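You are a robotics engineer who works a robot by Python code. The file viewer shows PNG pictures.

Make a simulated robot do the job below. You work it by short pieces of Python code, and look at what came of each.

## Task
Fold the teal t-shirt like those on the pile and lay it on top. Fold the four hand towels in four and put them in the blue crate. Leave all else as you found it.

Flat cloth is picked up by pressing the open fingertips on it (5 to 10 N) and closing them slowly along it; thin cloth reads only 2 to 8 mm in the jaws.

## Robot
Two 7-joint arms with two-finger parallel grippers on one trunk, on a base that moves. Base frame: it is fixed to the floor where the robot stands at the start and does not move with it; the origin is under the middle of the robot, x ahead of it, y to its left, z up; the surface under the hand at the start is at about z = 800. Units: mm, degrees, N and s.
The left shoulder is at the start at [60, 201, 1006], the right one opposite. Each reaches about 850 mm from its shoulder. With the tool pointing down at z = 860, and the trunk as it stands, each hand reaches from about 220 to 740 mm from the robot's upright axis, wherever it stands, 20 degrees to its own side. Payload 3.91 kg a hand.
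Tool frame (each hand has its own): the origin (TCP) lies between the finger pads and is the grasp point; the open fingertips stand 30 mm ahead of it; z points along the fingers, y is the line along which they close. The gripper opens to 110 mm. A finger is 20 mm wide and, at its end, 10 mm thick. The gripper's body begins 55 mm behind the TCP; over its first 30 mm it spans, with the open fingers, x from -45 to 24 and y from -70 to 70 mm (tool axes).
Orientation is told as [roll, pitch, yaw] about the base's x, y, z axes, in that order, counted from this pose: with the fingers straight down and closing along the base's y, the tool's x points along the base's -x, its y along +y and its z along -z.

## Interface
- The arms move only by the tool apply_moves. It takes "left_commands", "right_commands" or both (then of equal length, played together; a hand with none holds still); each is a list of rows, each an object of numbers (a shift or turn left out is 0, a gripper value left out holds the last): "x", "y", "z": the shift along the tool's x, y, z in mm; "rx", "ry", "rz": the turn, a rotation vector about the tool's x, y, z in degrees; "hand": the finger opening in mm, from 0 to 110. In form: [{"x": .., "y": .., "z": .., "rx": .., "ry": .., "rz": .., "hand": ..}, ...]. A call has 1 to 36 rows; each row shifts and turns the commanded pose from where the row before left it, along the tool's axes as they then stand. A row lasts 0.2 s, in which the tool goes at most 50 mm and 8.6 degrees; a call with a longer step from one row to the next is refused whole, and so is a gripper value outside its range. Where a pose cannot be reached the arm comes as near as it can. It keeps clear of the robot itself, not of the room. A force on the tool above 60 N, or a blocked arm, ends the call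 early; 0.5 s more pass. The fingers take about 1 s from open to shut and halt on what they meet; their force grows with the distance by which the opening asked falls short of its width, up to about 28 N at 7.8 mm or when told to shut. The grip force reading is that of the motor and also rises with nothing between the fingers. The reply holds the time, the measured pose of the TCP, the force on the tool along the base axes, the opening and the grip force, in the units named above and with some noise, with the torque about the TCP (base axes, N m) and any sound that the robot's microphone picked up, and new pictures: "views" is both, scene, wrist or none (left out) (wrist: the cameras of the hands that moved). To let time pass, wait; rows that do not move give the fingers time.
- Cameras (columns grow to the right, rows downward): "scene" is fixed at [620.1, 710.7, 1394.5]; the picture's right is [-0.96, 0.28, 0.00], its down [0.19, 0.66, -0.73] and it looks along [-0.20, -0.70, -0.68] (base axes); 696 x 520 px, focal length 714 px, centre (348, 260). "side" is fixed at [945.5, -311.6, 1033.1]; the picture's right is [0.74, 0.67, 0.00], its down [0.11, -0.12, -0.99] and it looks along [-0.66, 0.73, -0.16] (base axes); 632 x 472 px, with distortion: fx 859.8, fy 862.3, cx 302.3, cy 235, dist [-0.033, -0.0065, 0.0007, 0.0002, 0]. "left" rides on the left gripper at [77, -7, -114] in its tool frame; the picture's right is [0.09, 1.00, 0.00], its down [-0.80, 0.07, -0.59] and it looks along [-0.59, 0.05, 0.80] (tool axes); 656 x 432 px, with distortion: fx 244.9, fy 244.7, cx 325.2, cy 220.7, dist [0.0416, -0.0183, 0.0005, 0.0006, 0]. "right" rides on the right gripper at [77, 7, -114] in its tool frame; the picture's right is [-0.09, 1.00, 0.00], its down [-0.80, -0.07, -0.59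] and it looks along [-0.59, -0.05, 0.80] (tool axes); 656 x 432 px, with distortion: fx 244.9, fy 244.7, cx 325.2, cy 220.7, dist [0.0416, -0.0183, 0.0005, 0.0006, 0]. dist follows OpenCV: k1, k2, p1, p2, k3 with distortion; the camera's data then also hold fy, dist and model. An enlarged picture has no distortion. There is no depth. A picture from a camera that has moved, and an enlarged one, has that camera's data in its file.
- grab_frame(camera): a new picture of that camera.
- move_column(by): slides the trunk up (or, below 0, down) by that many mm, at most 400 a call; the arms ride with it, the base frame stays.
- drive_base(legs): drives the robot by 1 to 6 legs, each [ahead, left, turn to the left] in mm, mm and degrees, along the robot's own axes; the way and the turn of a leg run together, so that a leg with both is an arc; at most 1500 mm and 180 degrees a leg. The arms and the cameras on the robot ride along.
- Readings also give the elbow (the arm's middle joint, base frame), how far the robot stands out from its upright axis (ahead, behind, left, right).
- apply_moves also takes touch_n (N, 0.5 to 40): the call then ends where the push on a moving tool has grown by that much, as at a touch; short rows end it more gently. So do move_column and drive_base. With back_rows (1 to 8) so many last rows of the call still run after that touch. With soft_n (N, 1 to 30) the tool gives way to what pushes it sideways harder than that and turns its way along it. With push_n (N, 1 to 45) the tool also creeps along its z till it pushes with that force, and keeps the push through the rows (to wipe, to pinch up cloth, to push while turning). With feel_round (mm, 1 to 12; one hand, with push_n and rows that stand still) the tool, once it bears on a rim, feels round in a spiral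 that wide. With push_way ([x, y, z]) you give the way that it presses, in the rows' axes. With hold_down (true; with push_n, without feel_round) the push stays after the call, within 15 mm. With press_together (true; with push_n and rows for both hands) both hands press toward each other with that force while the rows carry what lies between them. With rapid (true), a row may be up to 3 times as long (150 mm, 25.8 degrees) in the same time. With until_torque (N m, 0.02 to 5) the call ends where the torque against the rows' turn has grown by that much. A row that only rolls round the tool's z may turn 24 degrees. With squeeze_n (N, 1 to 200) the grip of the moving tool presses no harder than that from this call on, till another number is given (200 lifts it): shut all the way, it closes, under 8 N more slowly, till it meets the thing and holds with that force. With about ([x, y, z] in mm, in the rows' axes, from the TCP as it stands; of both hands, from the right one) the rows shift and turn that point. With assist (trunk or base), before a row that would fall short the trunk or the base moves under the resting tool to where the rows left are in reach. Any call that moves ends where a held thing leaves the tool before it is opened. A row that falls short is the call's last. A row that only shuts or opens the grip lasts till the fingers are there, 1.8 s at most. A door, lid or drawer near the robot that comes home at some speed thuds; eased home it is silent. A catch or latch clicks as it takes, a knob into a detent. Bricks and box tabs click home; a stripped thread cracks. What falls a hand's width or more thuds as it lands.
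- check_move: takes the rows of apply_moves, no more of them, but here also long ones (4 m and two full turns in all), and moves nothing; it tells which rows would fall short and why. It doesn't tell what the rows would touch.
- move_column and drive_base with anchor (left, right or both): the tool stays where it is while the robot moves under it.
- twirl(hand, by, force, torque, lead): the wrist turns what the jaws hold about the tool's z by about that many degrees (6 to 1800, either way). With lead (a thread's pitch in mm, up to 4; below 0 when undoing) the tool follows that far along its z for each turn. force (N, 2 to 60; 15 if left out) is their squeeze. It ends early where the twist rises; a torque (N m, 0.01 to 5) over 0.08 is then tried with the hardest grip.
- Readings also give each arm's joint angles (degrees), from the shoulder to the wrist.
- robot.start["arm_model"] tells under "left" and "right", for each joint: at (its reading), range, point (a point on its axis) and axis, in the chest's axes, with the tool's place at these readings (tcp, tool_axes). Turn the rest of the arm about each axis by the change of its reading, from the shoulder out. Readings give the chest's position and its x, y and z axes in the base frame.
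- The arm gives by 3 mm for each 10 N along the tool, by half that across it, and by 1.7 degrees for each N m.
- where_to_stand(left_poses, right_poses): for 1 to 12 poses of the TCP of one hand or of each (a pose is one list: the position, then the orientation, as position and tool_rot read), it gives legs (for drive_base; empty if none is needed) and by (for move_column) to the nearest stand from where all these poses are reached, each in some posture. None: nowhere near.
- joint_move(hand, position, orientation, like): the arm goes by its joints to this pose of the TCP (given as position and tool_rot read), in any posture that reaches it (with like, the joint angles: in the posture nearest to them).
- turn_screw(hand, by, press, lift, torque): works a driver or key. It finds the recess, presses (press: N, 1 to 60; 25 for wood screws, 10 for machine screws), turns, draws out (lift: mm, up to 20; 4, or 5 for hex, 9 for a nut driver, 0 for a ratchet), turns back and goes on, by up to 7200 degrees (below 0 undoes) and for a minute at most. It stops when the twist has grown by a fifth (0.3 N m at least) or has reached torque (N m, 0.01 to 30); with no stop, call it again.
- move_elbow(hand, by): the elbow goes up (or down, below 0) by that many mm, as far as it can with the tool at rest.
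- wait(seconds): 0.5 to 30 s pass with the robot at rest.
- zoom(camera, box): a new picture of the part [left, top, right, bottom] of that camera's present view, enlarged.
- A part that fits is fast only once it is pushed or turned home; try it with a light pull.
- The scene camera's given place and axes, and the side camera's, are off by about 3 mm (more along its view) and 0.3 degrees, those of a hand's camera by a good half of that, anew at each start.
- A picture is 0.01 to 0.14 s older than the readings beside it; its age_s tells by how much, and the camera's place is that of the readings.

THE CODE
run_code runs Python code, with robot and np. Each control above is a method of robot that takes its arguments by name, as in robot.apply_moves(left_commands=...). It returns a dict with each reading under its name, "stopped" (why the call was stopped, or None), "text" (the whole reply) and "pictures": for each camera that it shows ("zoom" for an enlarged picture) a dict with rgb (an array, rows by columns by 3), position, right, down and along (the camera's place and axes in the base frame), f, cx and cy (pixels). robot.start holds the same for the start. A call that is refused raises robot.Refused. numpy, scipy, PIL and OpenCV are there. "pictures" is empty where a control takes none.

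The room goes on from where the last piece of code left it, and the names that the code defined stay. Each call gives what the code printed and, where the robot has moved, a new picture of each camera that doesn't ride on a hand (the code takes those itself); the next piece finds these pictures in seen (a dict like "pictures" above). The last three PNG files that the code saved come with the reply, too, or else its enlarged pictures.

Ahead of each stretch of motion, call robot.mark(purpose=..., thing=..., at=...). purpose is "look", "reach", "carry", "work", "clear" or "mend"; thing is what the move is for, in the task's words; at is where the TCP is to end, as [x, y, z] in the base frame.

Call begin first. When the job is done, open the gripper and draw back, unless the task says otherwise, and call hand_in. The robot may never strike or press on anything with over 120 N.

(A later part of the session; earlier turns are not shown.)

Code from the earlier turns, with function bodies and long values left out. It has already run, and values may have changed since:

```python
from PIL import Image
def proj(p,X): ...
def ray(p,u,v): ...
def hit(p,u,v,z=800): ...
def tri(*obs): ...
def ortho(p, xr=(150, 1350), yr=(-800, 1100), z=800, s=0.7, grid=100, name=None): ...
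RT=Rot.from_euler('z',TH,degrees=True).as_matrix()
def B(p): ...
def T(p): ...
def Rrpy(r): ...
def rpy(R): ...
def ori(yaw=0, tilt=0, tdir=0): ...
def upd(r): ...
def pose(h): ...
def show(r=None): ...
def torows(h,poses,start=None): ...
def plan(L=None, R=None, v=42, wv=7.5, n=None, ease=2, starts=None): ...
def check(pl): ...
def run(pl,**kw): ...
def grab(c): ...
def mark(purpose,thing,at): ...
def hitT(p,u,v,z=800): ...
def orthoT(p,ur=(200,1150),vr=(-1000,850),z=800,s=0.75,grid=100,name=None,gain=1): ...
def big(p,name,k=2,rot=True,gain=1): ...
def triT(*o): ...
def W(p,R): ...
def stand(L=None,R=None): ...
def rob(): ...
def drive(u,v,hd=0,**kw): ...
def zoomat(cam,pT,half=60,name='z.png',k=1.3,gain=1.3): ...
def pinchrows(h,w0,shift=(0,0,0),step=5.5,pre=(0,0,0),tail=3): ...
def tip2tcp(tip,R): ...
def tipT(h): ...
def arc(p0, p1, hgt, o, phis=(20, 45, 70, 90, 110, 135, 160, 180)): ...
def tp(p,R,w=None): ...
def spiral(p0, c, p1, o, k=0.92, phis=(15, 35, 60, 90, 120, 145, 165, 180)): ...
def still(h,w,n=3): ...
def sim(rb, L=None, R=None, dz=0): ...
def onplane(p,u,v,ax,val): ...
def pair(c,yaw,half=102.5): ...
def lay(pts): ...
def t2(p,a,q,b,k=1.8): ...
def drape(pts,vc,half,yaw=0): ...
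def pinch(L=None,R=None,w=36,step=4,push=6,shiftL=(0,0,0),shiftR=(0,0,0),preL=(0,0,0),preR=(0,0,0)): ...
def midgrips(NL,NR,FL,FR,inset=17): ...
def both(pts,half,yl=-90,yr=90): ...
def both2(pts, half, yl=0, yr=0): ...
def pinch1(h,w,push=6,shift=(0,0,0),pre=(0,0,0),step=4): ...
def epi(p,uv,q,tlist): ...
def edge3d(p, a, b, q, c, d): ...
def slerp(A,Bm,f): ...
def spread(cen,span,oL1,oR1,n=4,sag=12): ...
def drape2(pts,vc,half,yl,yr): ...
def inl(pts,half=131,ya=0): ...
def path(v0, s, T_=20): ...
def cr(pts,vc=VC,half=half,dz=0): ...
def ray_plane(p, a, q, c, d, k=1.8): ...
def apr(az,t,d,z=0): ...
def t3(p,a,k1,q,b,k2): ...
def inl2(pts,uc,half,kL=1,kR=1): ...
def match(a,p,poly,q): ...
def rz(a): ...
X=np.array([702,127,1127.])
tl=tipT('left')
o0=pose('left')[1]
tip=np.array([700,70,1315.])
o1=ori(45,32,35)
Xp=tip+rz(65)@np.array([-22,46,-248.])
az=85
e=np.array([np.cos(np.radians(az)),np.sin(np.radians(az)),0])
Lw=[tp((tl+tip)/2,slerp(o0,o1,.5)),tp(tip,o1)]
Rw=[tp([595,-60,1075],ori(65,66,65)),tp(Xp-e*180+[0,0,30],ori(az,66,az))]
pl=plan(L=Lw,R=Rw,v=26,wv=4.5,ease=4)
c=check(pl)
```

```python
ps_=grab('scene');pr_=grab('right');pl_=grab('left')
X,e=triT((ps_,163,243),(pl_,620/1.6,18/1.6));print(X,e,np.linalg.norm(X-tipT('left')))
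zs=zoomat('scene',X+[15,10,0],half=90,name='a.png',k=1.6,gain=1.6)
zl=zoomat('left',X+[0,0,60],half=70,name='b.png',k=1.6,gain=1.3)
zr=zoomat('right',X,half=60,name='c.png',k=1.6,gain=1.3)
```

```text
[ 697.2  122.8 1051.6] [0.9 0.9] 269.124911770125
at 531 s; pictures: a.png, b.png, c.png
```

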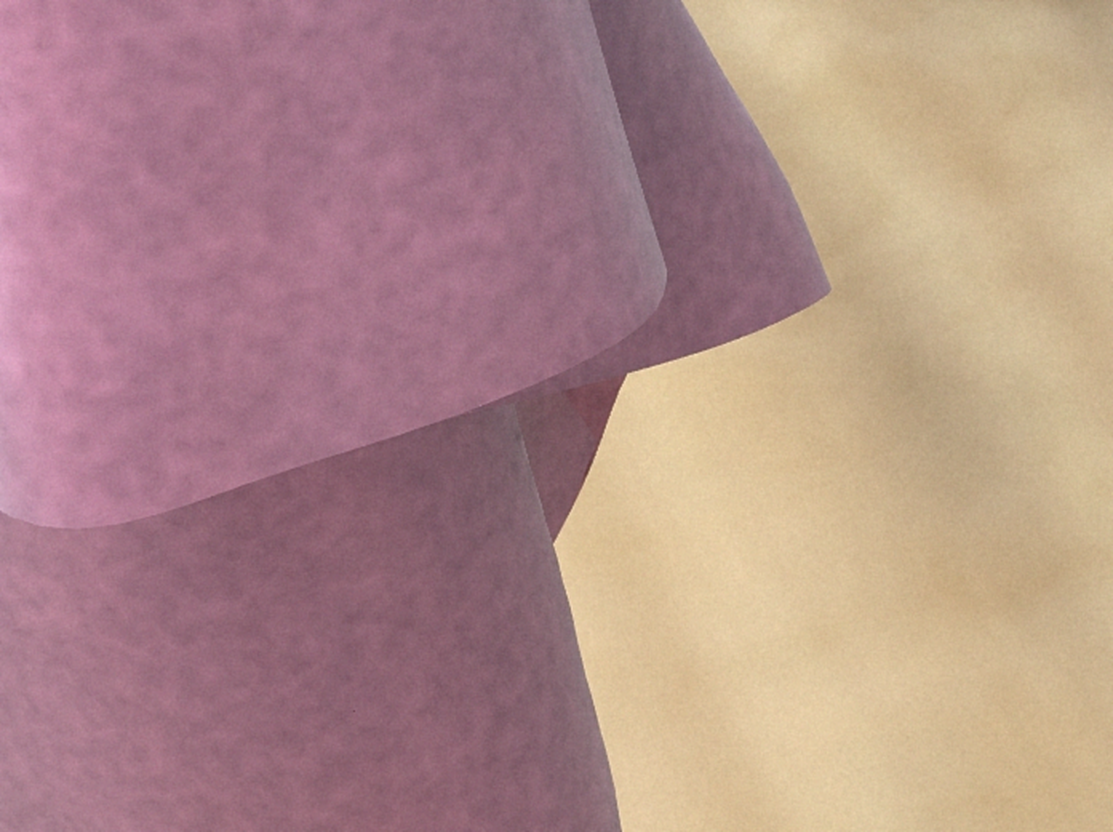

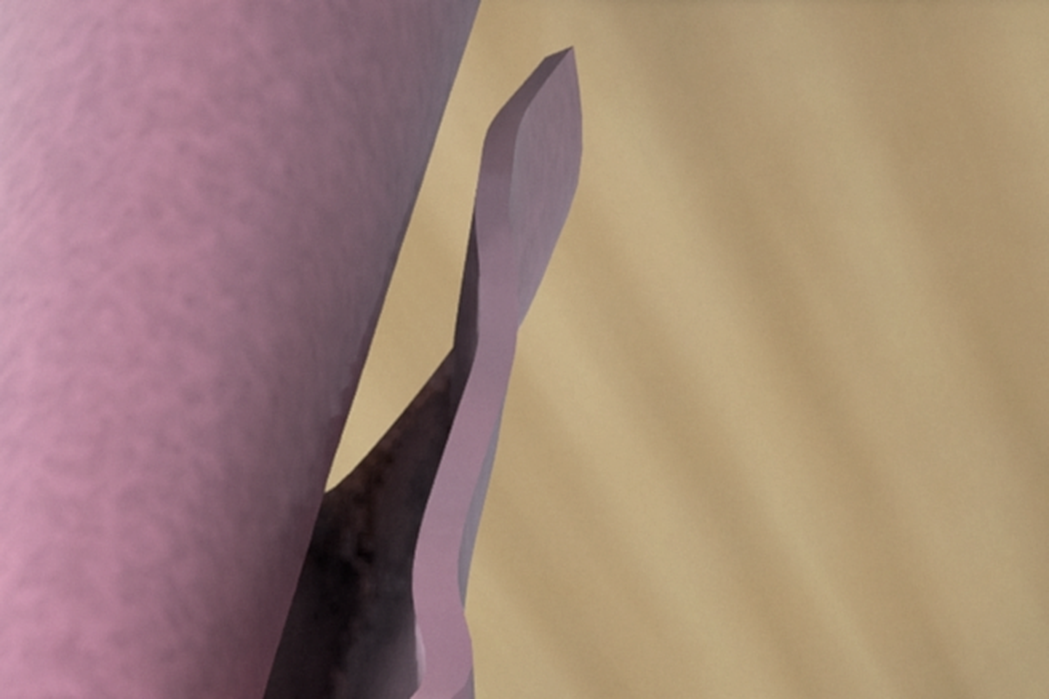

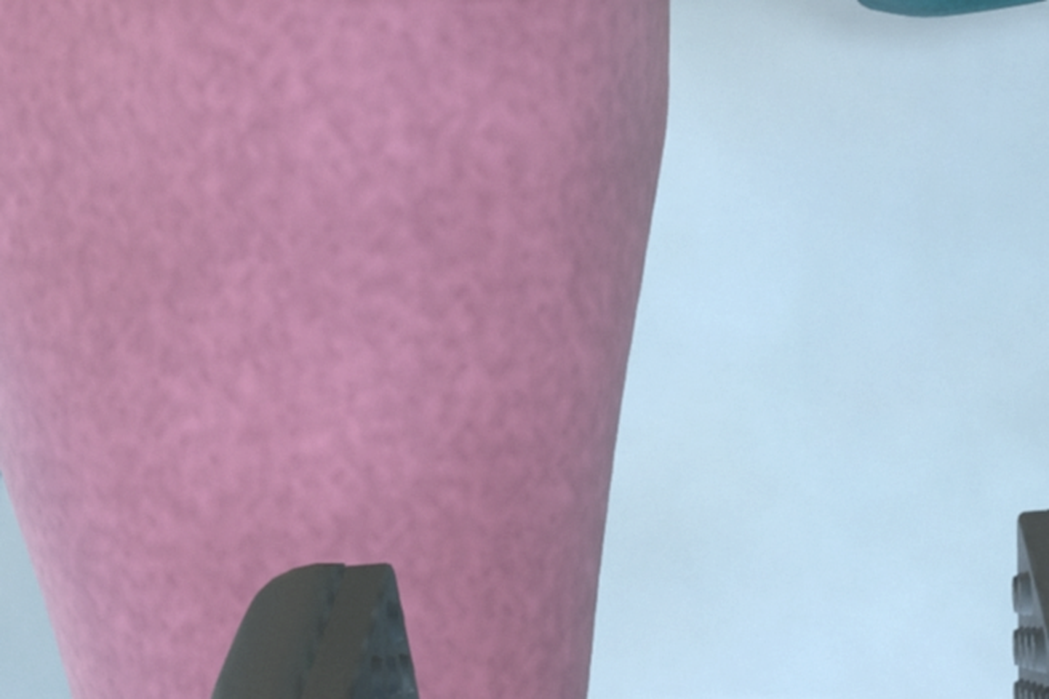

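```python
def match2(a,p,kp,poly,q,kq,tol=2.5):
    poly=np.array(poly,float);out=[]
    S=np.vstack([np.linspace(poly[i],poly[i+1],30,endpoint=False) for i in range(len(poly)-1)]+[poly[-1:]])
    es=np.array([np.sum(np.abs(tri((p,a[0]/kp,a[1]/kp),(q,s[0]/kq,s[1]/kq))[1])) for s in S])
    for i in range(len(S)):
        if es[i]<=es[max(i-1,0)] and es[i]<=es[min(i+1,len(S)-1)] and es[i]<tol: out.append((tuple(S[i].round()),t3(p,a,kp,q,S[i],kq)[0]))
    return out
print('corner?',t3(zs,(666,280),1.6,zl,(565,50),1.6))
botL=[(573,47),(582,130),(578,190),(520,330),(455,350),(380,440),(325,495)]
for a in[(666,280),(650,320),(600,355),(500,398),(350,452),(200,500)]: print('bottom',a,match2(a,zs,1.6,botL,zl,1.6))
eB=[(560,50),(500,135),(492,250),(495,350),(460,450),(438,560),(445,650)]
for a in[(655,220),(625,110),(592,5)]: print('edgeB',a,match2(a,zs,1.6,eB,zl,1.6))
pd_=grab('side');pr_=grab('right');ps_=grab('scene');pl_=grab('left')
# visual hull of the towel at several heights
def maskp(p):
    a=p['rgb'].astype(float);return (a[...,0]>a[...,1]*1.13)&(a[...,2]>a[...,1]*0.98)
ims=[]
for z in(1030,1070,1110):
    U,V=np.meshgrid(np.arange(860,560,-1.),np.arange(240,-60,-1.),indexing='ij');Pb=(RT@np.stack([U.ravel(),V.ravel(),np.full(U.size,z)])).T
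    img=np.zeros(U.shape+(3,))
    for ci,p in enumerate((pd_,pr_,ps_)):
        m=maskp(p);c=np.array([proj(p,x) for x in Pb[::1]]) if 0 else None
        d=Pb-np.array(p['position']);x=d@np.array(p['right']);y=d@np.array(p['down']);w=d@np.array(p['along'])
        px=(p['cx']+p['f']*x/w).round().astype(int);py=(p['cy']+p['f']*y/w).round().astype(int)
        ok=(px>=0)&(px<m.shape[1])&(py>=0)&(py<m.shape[0]);val=np.full(len(px),.75);val[ok]=m[py[ok],px[ok]];img[...,ci]=val.reshape(U.shape)
    im=(img*200).astype(np.uint8);im[10::50]=255;im[:,40::50]=255;im[int(860-X[0])-2:int(860-X[0])+3,int(240-X[1])-2:int(240-X[1])+3]=(255,0,0);ims.append(im)
Image.fromarray(np.hstack(ims)).resize((1350,450)).save('a.png')
```

```text
corner? (array([ 692.4,  118.7, 1053. ]), array([1.1, 1.1]))
bottom (666, 280) [((np.float64(574.0), np.float64(199.0)), array([ 696.7,  132.6, 1065.2]))]
bottom (650, 320) [((np.float64(564.0), np.float64(223.0)), array([ 700.1,  135.7, 1063.1]))]
bottom (600, 355) [((np.float64(537.0), np.float64(288.0)), array([ 707.7,  140.7, 1065.3]))]
bottom (500, 398) [((np.float64(479.0), np.float64(343.0)), array([ 719.6,  142.3, 1065.7]))]
bottom (350, 452) [((np.float64(400.0), np.float64(416.0)), array([ 736.6,  143.9, 1067.3]))]
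bottom (200, 500) [((np.float64(329.0), np.float64(491.0)), array([ 753. ,  146.2, 1070.3]))]
edgeB (655, 220) [((np.float64(546.0), np.float64(70.0)), array([ 692.7,  116.3, 1060.6]))]
edgeB (625, 110) [((np.float64(530.0), np.float64(92.0)), array([ 692.2,  111.8, 1073.7]))]
edgeB (592, 5) [((np.float64(512.0), np.float64(118.0)), array([ 692.1,  107.7, 1086.2]))]
at 534 s; pictures: a.png
```

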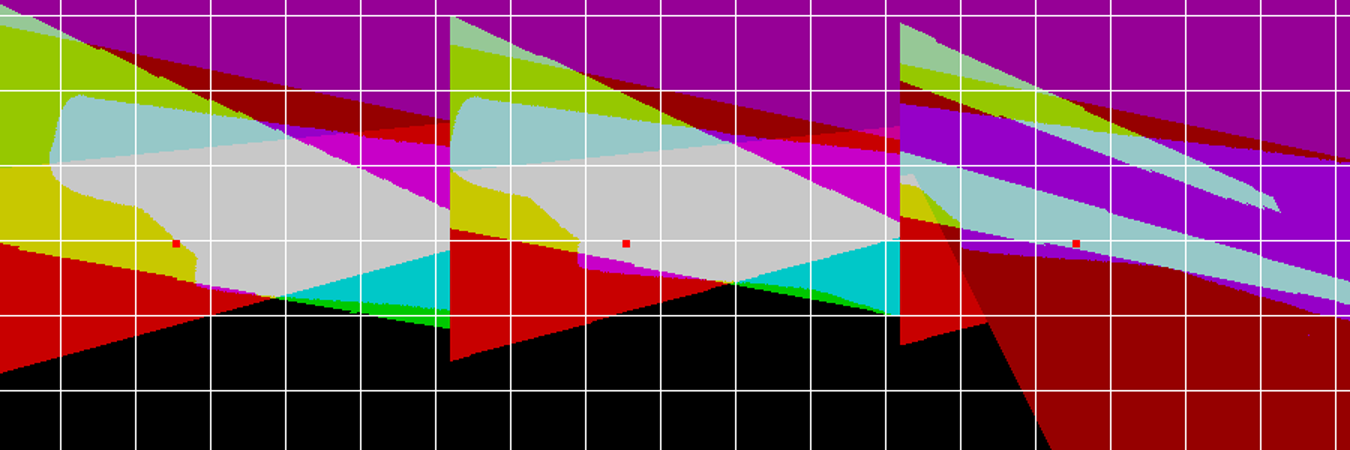

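```python
for z in(1055,1066,1075): print(z,hitT(zl,565/1.6,50/1.6,z).round(1),'tangent',hitT(zl,455/1.6,90/1.6,z).round(1),hitT(zl,400/1.6,255/1.6,z+20).round(1))
X=hitT(zl,565/1.6,50/1.6,1066)
for az,t in[(45,68),(38,68),(30,68),(38,60)]:
    e=np.array([np.cos(np.radians(az)),np.sin(np.radians(az)),0])
    Rw=[tp([610,-20,1100],ori(62,t,62)),tp(X-e*70+[0,0,28],ori(az,t,az)),tp(X+e*25+[0,0,20],ori(az,t,az))]
    print(az,t,end=' ');c=check(plan(R=Rw,v=30))
```

```text
1055 [ 690.7  118.2 1055. ] tangent [ 706.7  112.4 1055. ] [ 719.1  118.4 1075. ]
1066 [ 687.7  113.5 1066. ] tangent [ 703.2  107.9 1066. ] [ 715.   113.4 1086. ]
1075 [ 685.3  109.7 1075. ] tangent [ 700.3  104.3 1075. ] [ 711.5  109.4 1095. ]
45 68 12 rows: every row is in reach
38 68 12 rows: every row is in reach
30 68 13 rows: every row is in reach
38 60 13 rows: every row is in reach
at 534 s; pictures: scene, side
```

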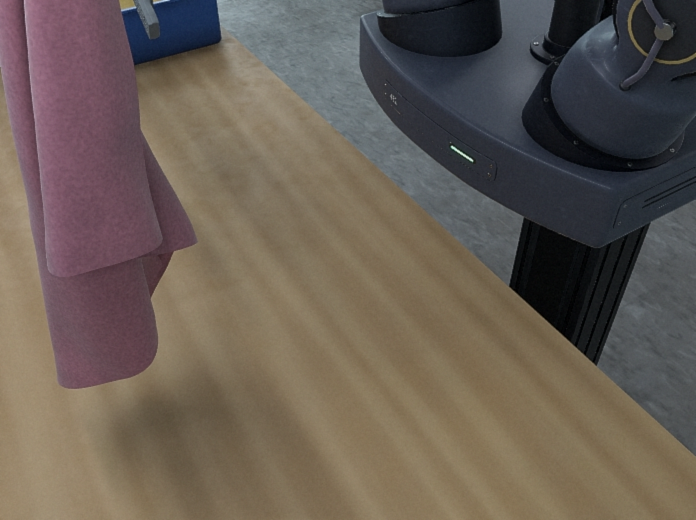

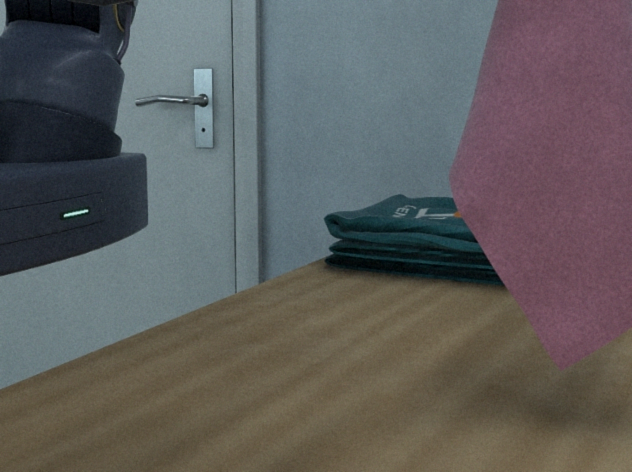

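```python
az,t=38,68;e=np.array([np.cos(np.radians(az)),np.sin(np.radians(az)),0])
Rw=[tp([605,-20,1100],ori(62,t,62),34),tp(X-e*62+[-2,3,26],ori(az,t,az),34)]
mark('reach','pink hand towel',X-e*90+[0,0,37])
r=run(plan(R=Rw,v=28)); show(r)
zr=zoomat('right',X+[0,0,15],half=70,name='a.png',k=1.6,gain=1.3)
zl=zoomat('left',X+[0,0,20],half=60,name='b.png',k=1.6,gain=1.3)
```

```text
left T [ 686.9   60.8 1340.7] rpyT [ -5.9 -31.5  46.6] F [-0.4  0.4 -0.4] w 4.5 gf 28.3 q [-69.4, 51.1, -85.4, 58.6, 14.2, 81.1, 44.7] elb [ 298.    4. 1423.]
right T [ 614.9   61.5 1102.5] rpyT [  0.2 -68.1  37.8] F [ 0.1 -1.7 -0.1] w 33.6 gf 0.0 q [3.7, 51.5, 49.8, 121.3, 29.4, -48.5, -70.0] elb [ 470. -329. 1331.]
t 538.7 robot [144.2 -40.2] 0.2 chest z 1138.9 [570.0, 290.0, 290.0, 360.0]
at 539 s; pictures: scene, side, a.png, b.png
```

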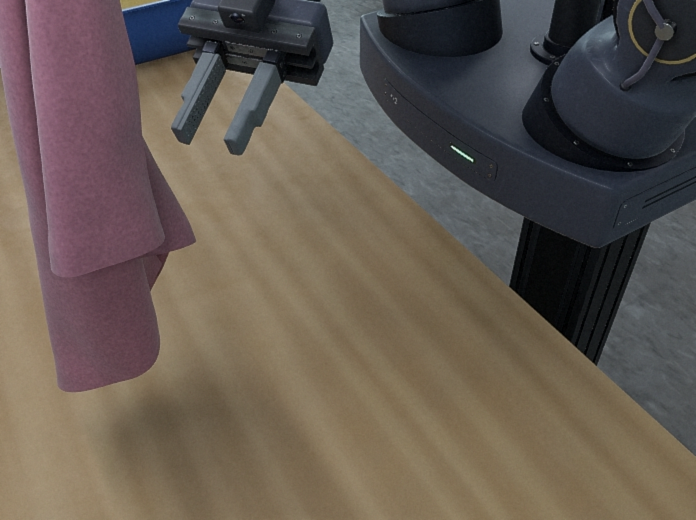

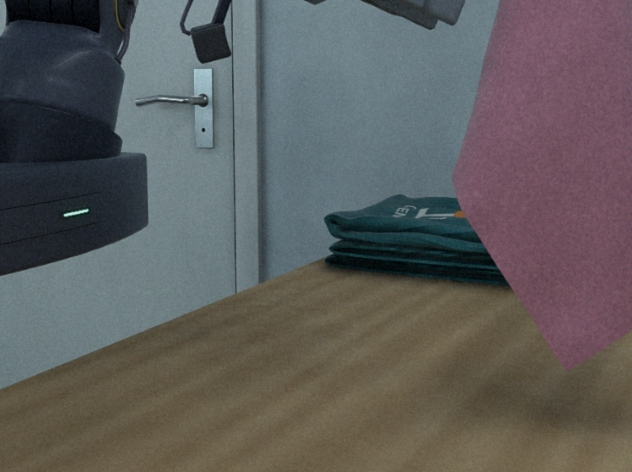

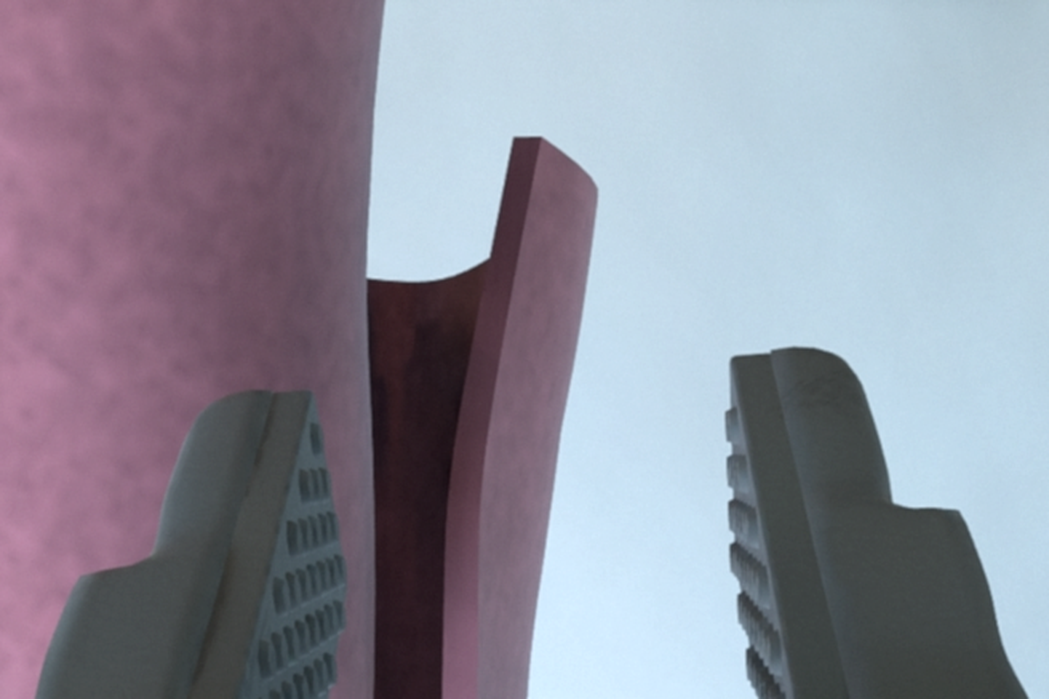

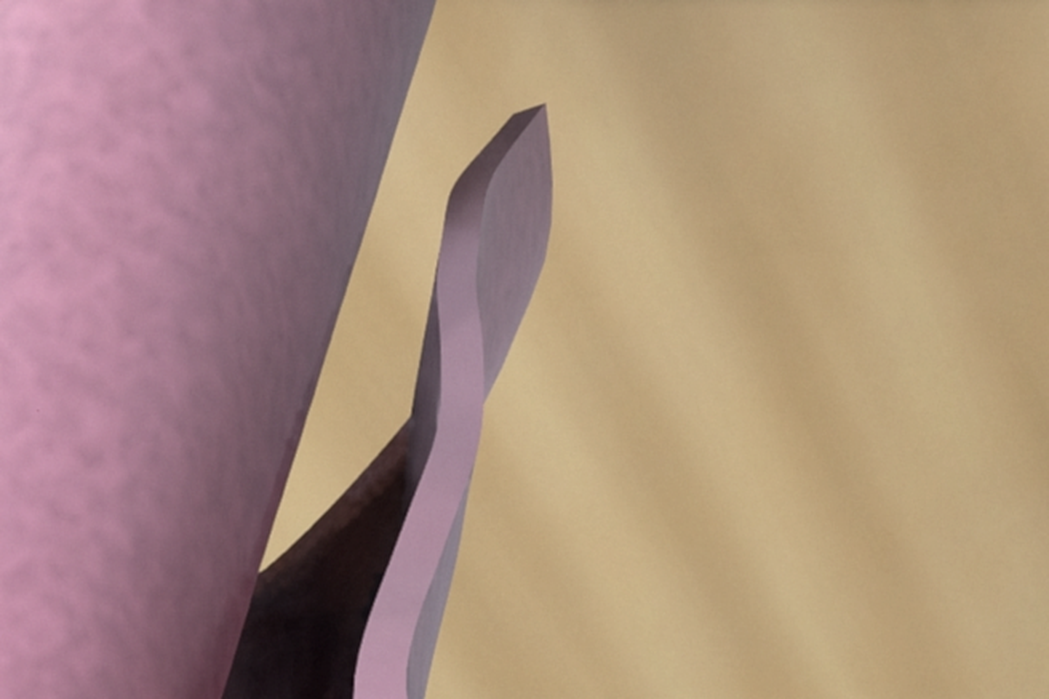

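```python
X,er_=t2(zr,(527,137),zl,(530,108),1.6);print(X,er_)
lft=np.array([-e[1],e[0],0])
def lat(a,d):
    o=T(zr['position']);q=T(ray(zr,a[0]/1.6,a[1]/1.6));P=o+q*((X+e*d-o)@e)/(q@e);return round((P-X)@lft,1),round(P[2]-X[2],1)
print('edge',[lat(a,d) for a,d in[((505,260),-3),((480,380),-6),((465,480),-8)]])
print('bend',[lat(a,20) for a in[(597,190),(580,320),(560,430)]])
print('body',[lat(a,d) for a in[(370,200),(367,300),(372,420)] for d in(-20,0,15)])
print((tipT('right')-X)@e,(tipT('right')-X)@lft,tipT('right')[2]-X[2])
```

```text
[ 694.3  122.  1056. ] [0.7 0.7]
edge [(np.float64(-4.5), np.float64(14.0)), (np.float64(-8.6), np.float64(27.9)), (np.float64(-11.3), np.float64(39.6))]
bend [(np.float64(7.2), np.float64(5.8)), (np.float64(3.7), np.float64(22.3)), (np.float64(-0.2), np.float64(36.6))]
body [(np.float64(-18.0), np.float64(6.6)), (np.float64(-20.5), np.float64(5.6)), (np.float64(-22.3), np.float64(4.8)), (np.float64(-19.5), np.float64(17.4)), (np.float64(-22.1), np.float64(17.3)), (np.float64(-24.1), np.float64(17.3)), (np.float64(-20.4), np.float64(30.7)), (np.float64(-23.1), np.float64(32.0)), (np.float64(-25.1), np.float64(32.9))]
-71.96064182799628 1.2193900066871068 35.31043469380211
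at 539 s; pictures: none, as the robot has not moved
```

```python
Gt=X+e*23+lft*1.0+[0,0,14]
mark('reach','pink hand towel',Gt-e*28+[0,0,11])
r=run(plan(R=[tp(X-e*25+lft*1.0+[0,0,18],ori(az,70,az)),tp(Gt,ori(az,70,az))],v=14)); show(r)
zr=zoomat('right',tipT('right'),half=80,name='a.png',k=1.6,gain=1.3)
zl=zoomat('left',tipT('right'),half=60,name='b.png',k=1.6,gain=1.3)
```

```text
left T [ 686.9   60.9 1340.7] rpyT [ -5.9 -31.5  46.6] F [-0.2  0.1 -0.3] w 4.5 gf 28.1 q [-69.4, 51.1, -85.4, 58.6, 14.2, 81.2, 44.7] elb [ 298.    4. 1422.]
right T [ 689.1  120.6 1080.7] rpyT [ -0.4 -69.7  38.3] F [ 0.1 -1.8 -0.5] w 33.6 gf 0.0 q [-3.1, 63.1, 44.7, 101.9, 26.2, -42.7, -74.0] elb [ 507. -277. 1288.]
t 541.1 robot [144.2 -40.1] 0.2 chest z 1138.4 [590.0, 290.0, 290.0, 300.0]
at 542 s; pictures: scene, side, a.png, b.png
```

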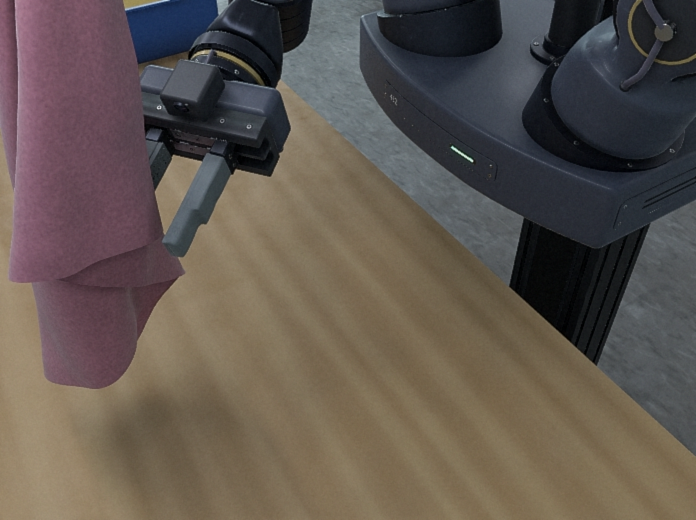

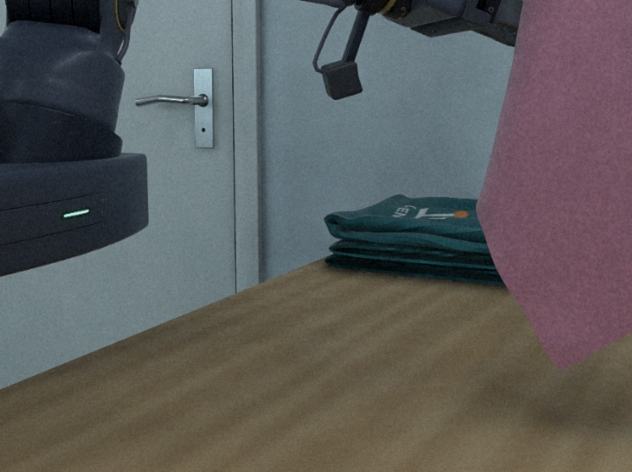

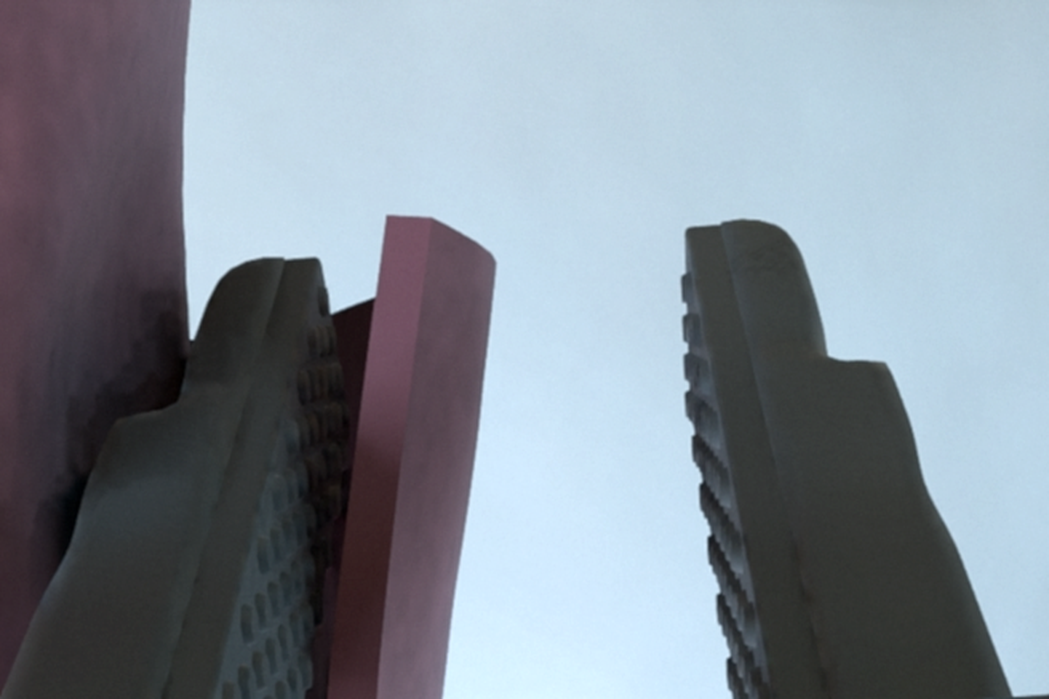

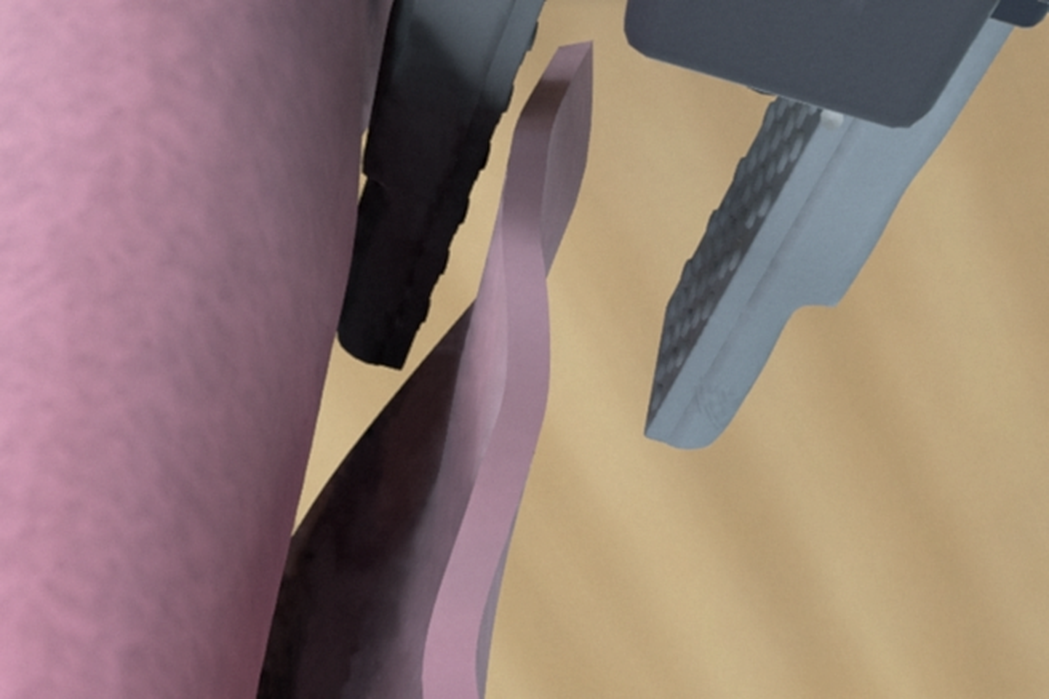

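```python
X2,er_=t2(zr,(408,216),zl,(576,44),1.6);g=tipT('right')-X2;print(X2,er_,g@e,g@lft,g[2])
mark('work','pink hand towel',T(pose('right')[0]))
d=pose('right')[1].T@B(-lft*4+np.array([0,0,3]))
r=run({'right':[dict(x=float(d[0]),y=float(d[1]),z=float(d[2]),hand=0.),dict(x=0.),dict(x=0.)]}); show(r)
print(np.linalg.norm(tipT('left')-tipT('right')))
oL1=ori(45,45,-60);oR1=ori(75,45,10)
Lw,Rw=spread([850,-20,1262],240,oL1,oR1)
print([a[0].round() for a in Lw],[a[0].round() for a in Rw])
c=check(plan(L=Lw,R=Rw,v=30,wv=6))
```

```text
[ 692.6  114.7 1054.8] [0.9 0.9] 29.02033289290288 6.78880393374815 15.492184090115416
left T [ 686.9   60.8 1340.7] rpyT [ -5.9 -31.5  46.6] F [-0.4  0.3 -0.5] w 4.5 gf 27.2 q [-69.4, 51.1, -85.4, 58.5, 14.2, 81.2, 44.7] elb [ 298.    4. 1422.]
right T [ 691.9  117.4 1084. ] rpyT [ -1.7 -69.9  39.6] F [ 0.1 -1.5 -0.4] w 3.1 gf 28.0 q [-2.9, 62.4, 44.6, 101.9, 26.3, -42.2, -74.3] elb [ 505. -280. 1291.]
t 543.0 robot [144.2 -40.1] 0.2 chest z 1138.4 [580.0, 290.0, 290.0, 310.0]
250.47460470747473
[array([ 724.,   91., 1344.]), array([ 761.,  112., 1341.]), array([ 800.,  120., 1318.]), array([ 839.,  118., 1283.])] [array([ 727.,   36., 1120.]), array([ 762.,  -37., 1160.]), array([ 796.,  -94., 1217.]), array([ 829., -144., 1283.])]
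15 rows: every row is in reach
at 543 s; pictures: scene, side
```

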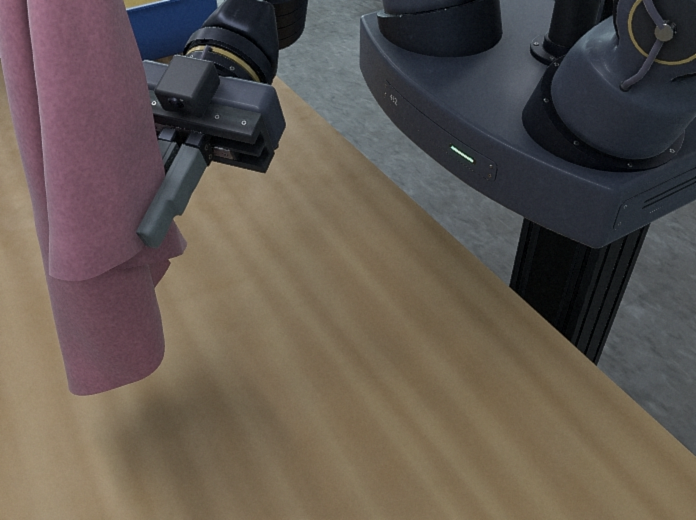

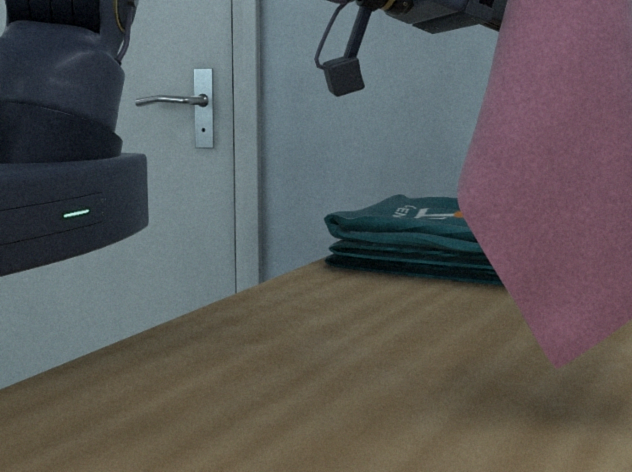

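```python
oL0=pose('left')[1];oR0=pose('right')[1];oL1=ori(50,42,-50);oR1=ori(80,45,5)
Lw=[];Rw=[]
for f,c_,a_,el,s_ in[(.2,[705,75,1228],8,60,232),(.5,[755,40,1258],38,32,232),(.8,[810,0,1268],70,10,238),(1,[850,-20,1268],90,0,250)]:
    d=np.array([np.cos(np.radians(el))*np.cos(np.radians(a_)),np.cos(np.radians(el))*np.sin(np.radians(a_)),np.sin(np.radians(el))])*s_/2
    Lw.append(tp(np.array(c_)+d,slerp(oL0,oL1,f)));Rw.append(tp(np.array(c_)-d,slerp(oR0,oR1,f)))
pl=plan(L=Lw,R=Rw,v=28,wv=6,ease=3);c=check(pl)
if 'every row' in c['text']:
    mark('work','pink hand towel',Rw[-1][0])
    r=run(pl); show(r)
    pl_=grab('left');pr_=grab('right'); big(pl_,'a.png',1.5);big(pr_,'b.png',1.5)
```

```text
20 rows: every row is in reach
left T [ 838.   119.8 1291.8] rpyT [-42.    7.1  47.3] F [-0.4 -3.9 -0.1] w 4.5 gf 27.7 q [-18.4, 49.8, -50.7, 32.0, 54.9, 82.6, 39.7] elb [ 450.  161. 1372.]
right T [ 829.7 -146.5 1287.2] rpyT [-43.6 -10.7  84.2] F [ 0.8  2.8 -1.1] w 3.1 gf 28.1 q [-40.9, 40.8, -42.4, 58.5, 5.5, 46.3, -73.8] elb [ 372. -192. 1429.]
t 551.9 robot [144.2 -40.1] 0.2 chest z 1138.6 [720.0, 290.0, 320.0, 300.0]
at 552 s; pictures: scene, side, a.png, b.png
```

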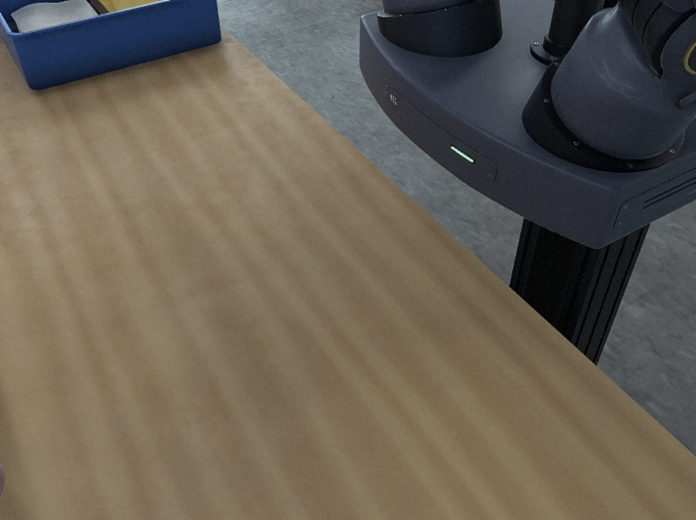

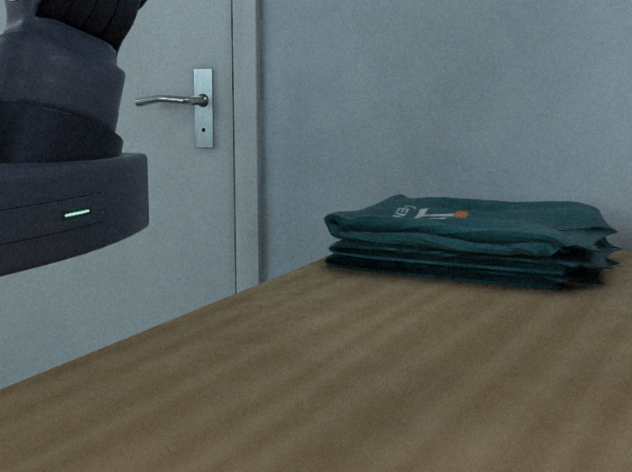

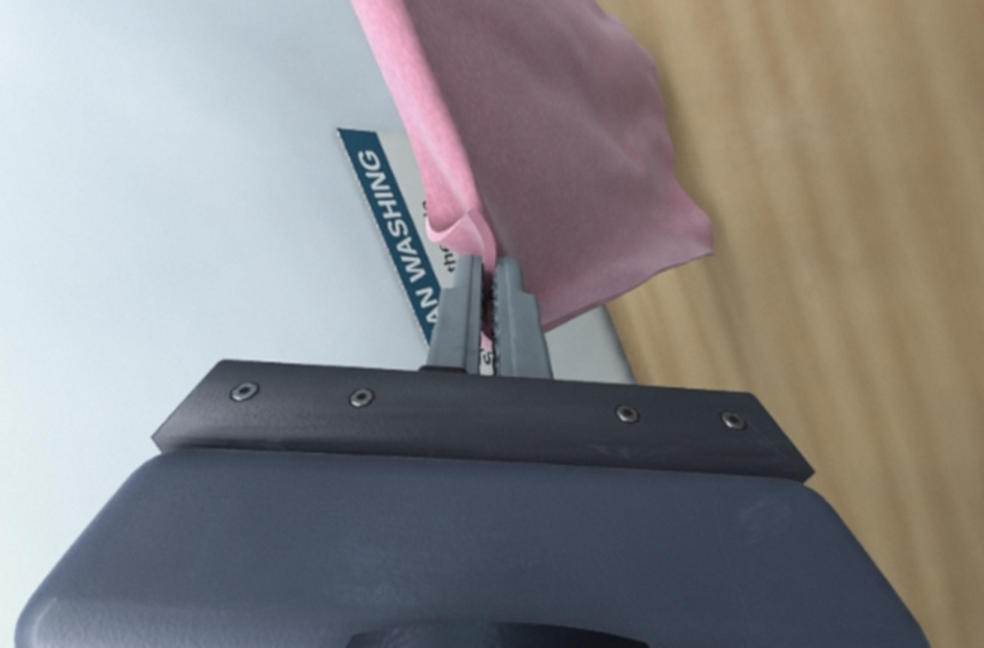

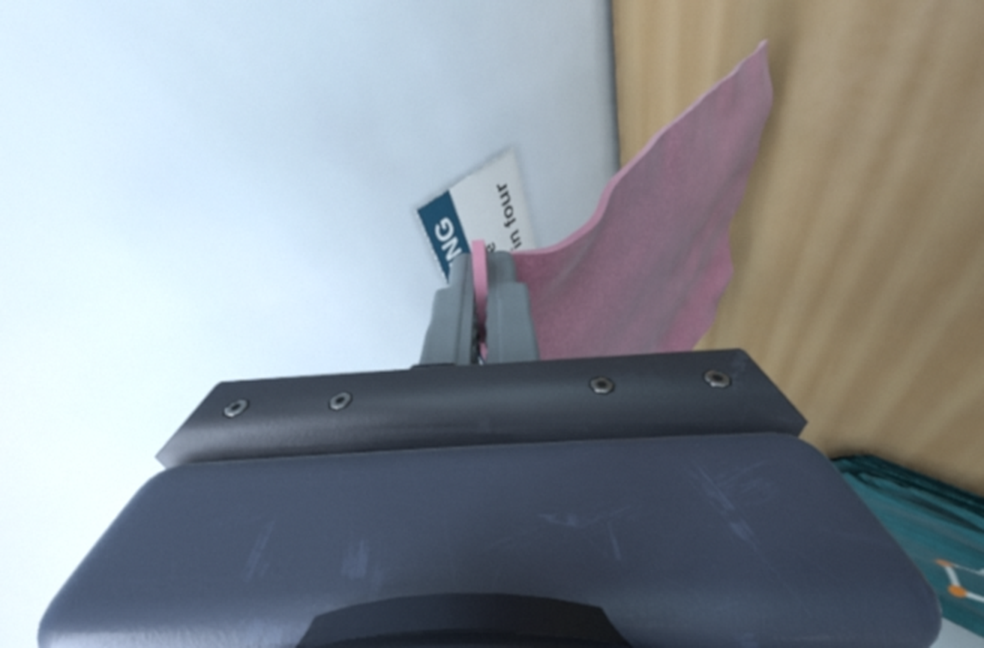

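```python
zl=zoomat('left',tipT('left')+[0,-35,0],half=120,name='a.png',k=2,gain=1.15)
zr=zoomat('right',tipT('right'),half=80,name='b.png',k=1.5,gain=1.15)
print(tipT('left'),tipT('right'))
```

```text
[ 850.87628016  104.12768122 1269.67660966] [ 850.67901371 -144.56625    1265.85258386]
at 556 s; pictures: a.png, b.png
```

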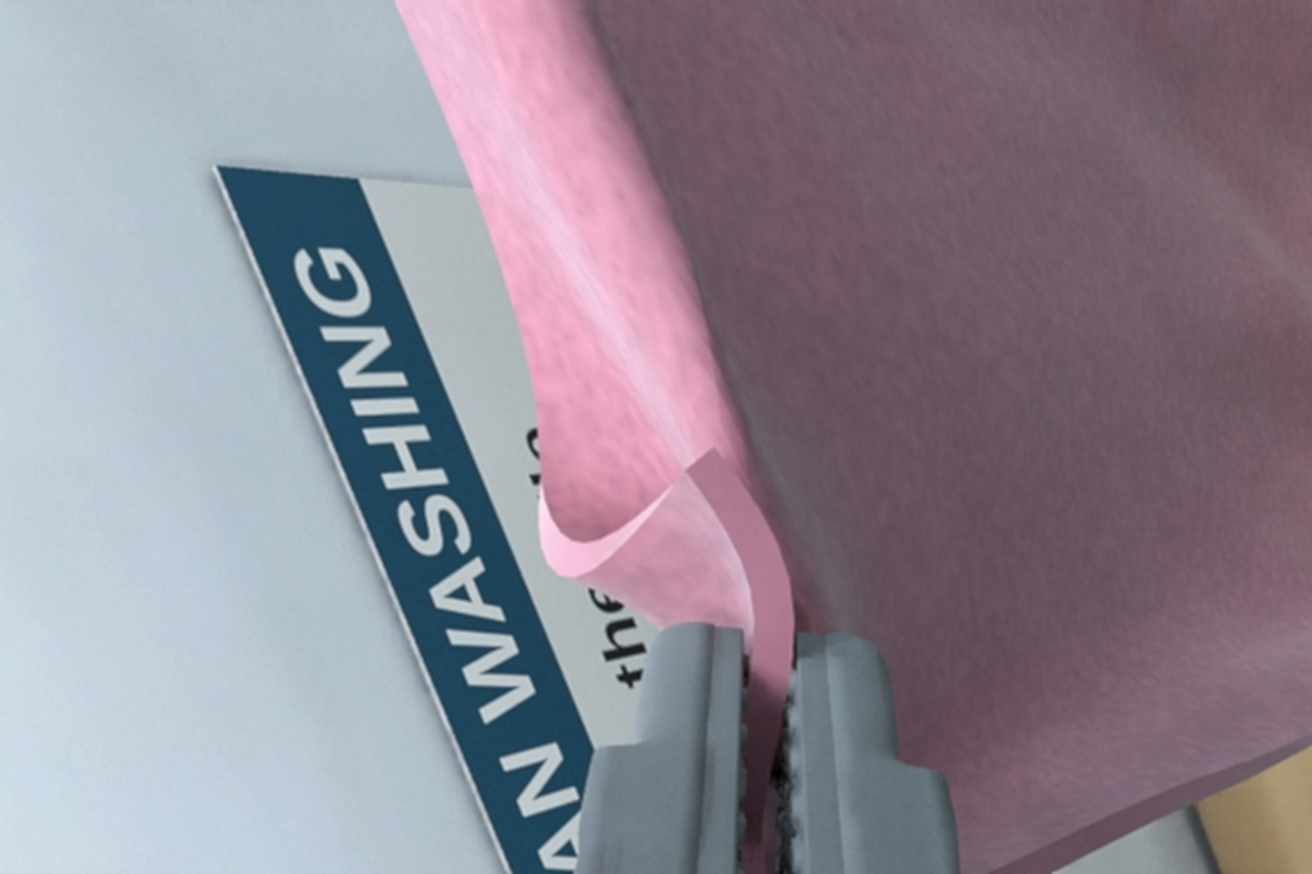

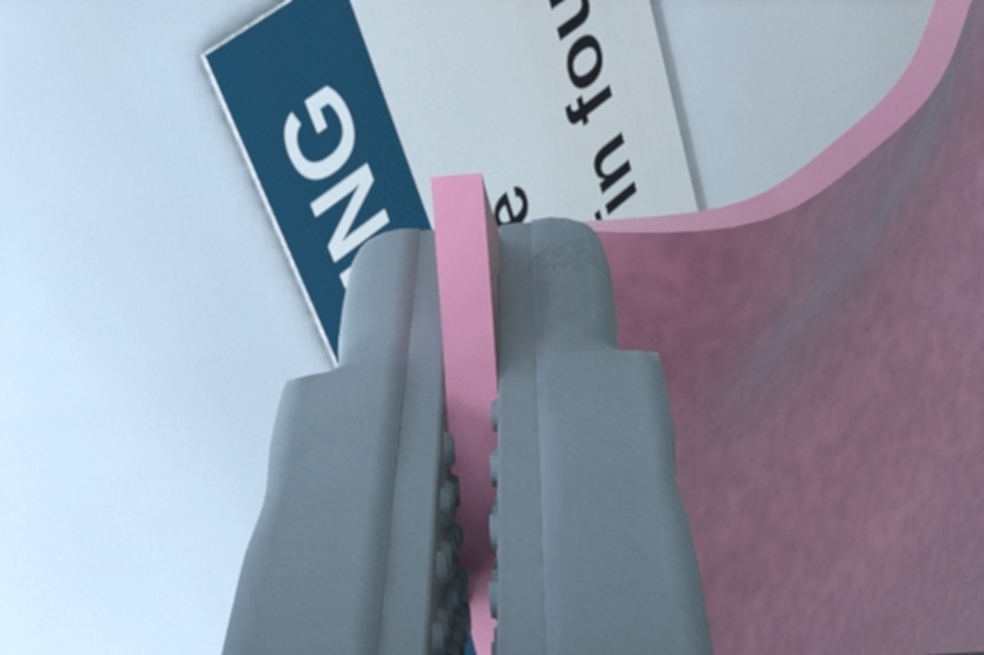

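```python
PD=[(872,1245),(875,1208),(825,1178),(735,1118),(635,1028),(545,918),(466,821)]
oLe=ori(15,30,-80);oRe=ori(90,12,0);oL0=pose('left')[1];oR0=pose('right')[1]
fs=[0.02,0.05,.15,.35,.6,.85,1]
Lw=[tp([u+5*f,102,z],slerp(oL0,oLe,f)) for (u,z),f in zip(PD,fs)];Rw=[tp([u,-142,z],slerp(oR0,oRe,f)) for (u,z),f in zip(PD,fs)]
pl=plan(L=Lw,R=Rw,v=32);c=check(pl)
if 'every row' in c['text']:
    mark('work','pink hand towel',Rw[-1][0])
    r=run(pl); show(r)
```

```text
22 rows: every row is in reach
left T [466.7 120.6 846.4] rpyT [-30.1   2.5  14.9] F [ 1.  -2.8  2.4] w 4.5 gf 27.9 q [-1.9, 52.5, -25.6, 130.5, 95.8, 30.9, -95.1] elb [ 473.  225. 1335.]
right T [ 461.6 -142.7  848.5] rpyT [-12.6  -0.2  90.1] F [ 0.1  1.9 -0.5] w 3.1 gf 27.6 q [-41.0, 61.0, -25.1, 135.4, 5.6, -16.1, -69.1] elb [ 428. -114. 1360.]
t 561.4 robot [144.3 -40.2] 0.2 chest z 1138.7 [400.0, 290.0, 320.0, 300.0]
at 561 s; pictures: scene, side
```

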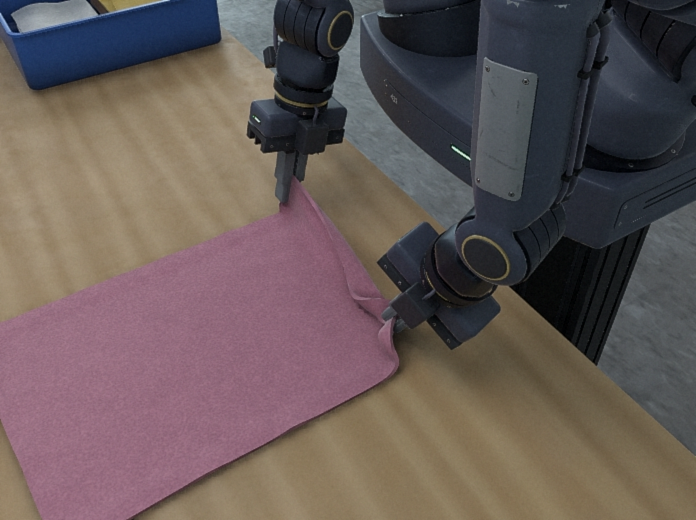

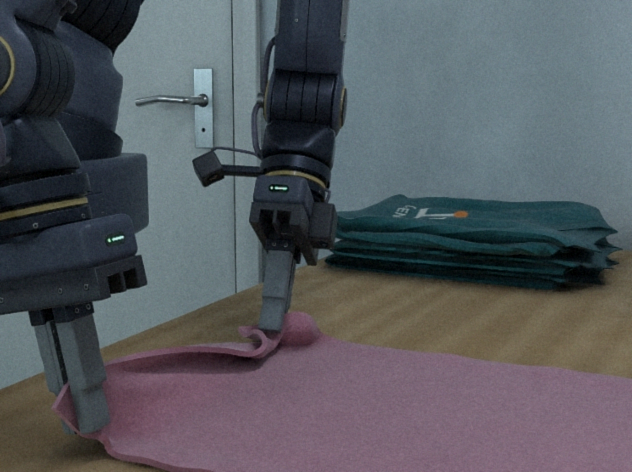

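```python
zs=zoomat('scene',tipT('left')+[5,-30,0],half=60,name='a.png',k=1.6,gain=1.5)
zd=zoomat('side',tipT('left')+[5,-30,0],half=90,name='b.png',k=1.6,gain=1.9)
pl_=grab('left');big(pl_,'c.png',1.6,gain=1.2)
```

```text
at 561 s; pictures: a.png, b.png, c.png
```

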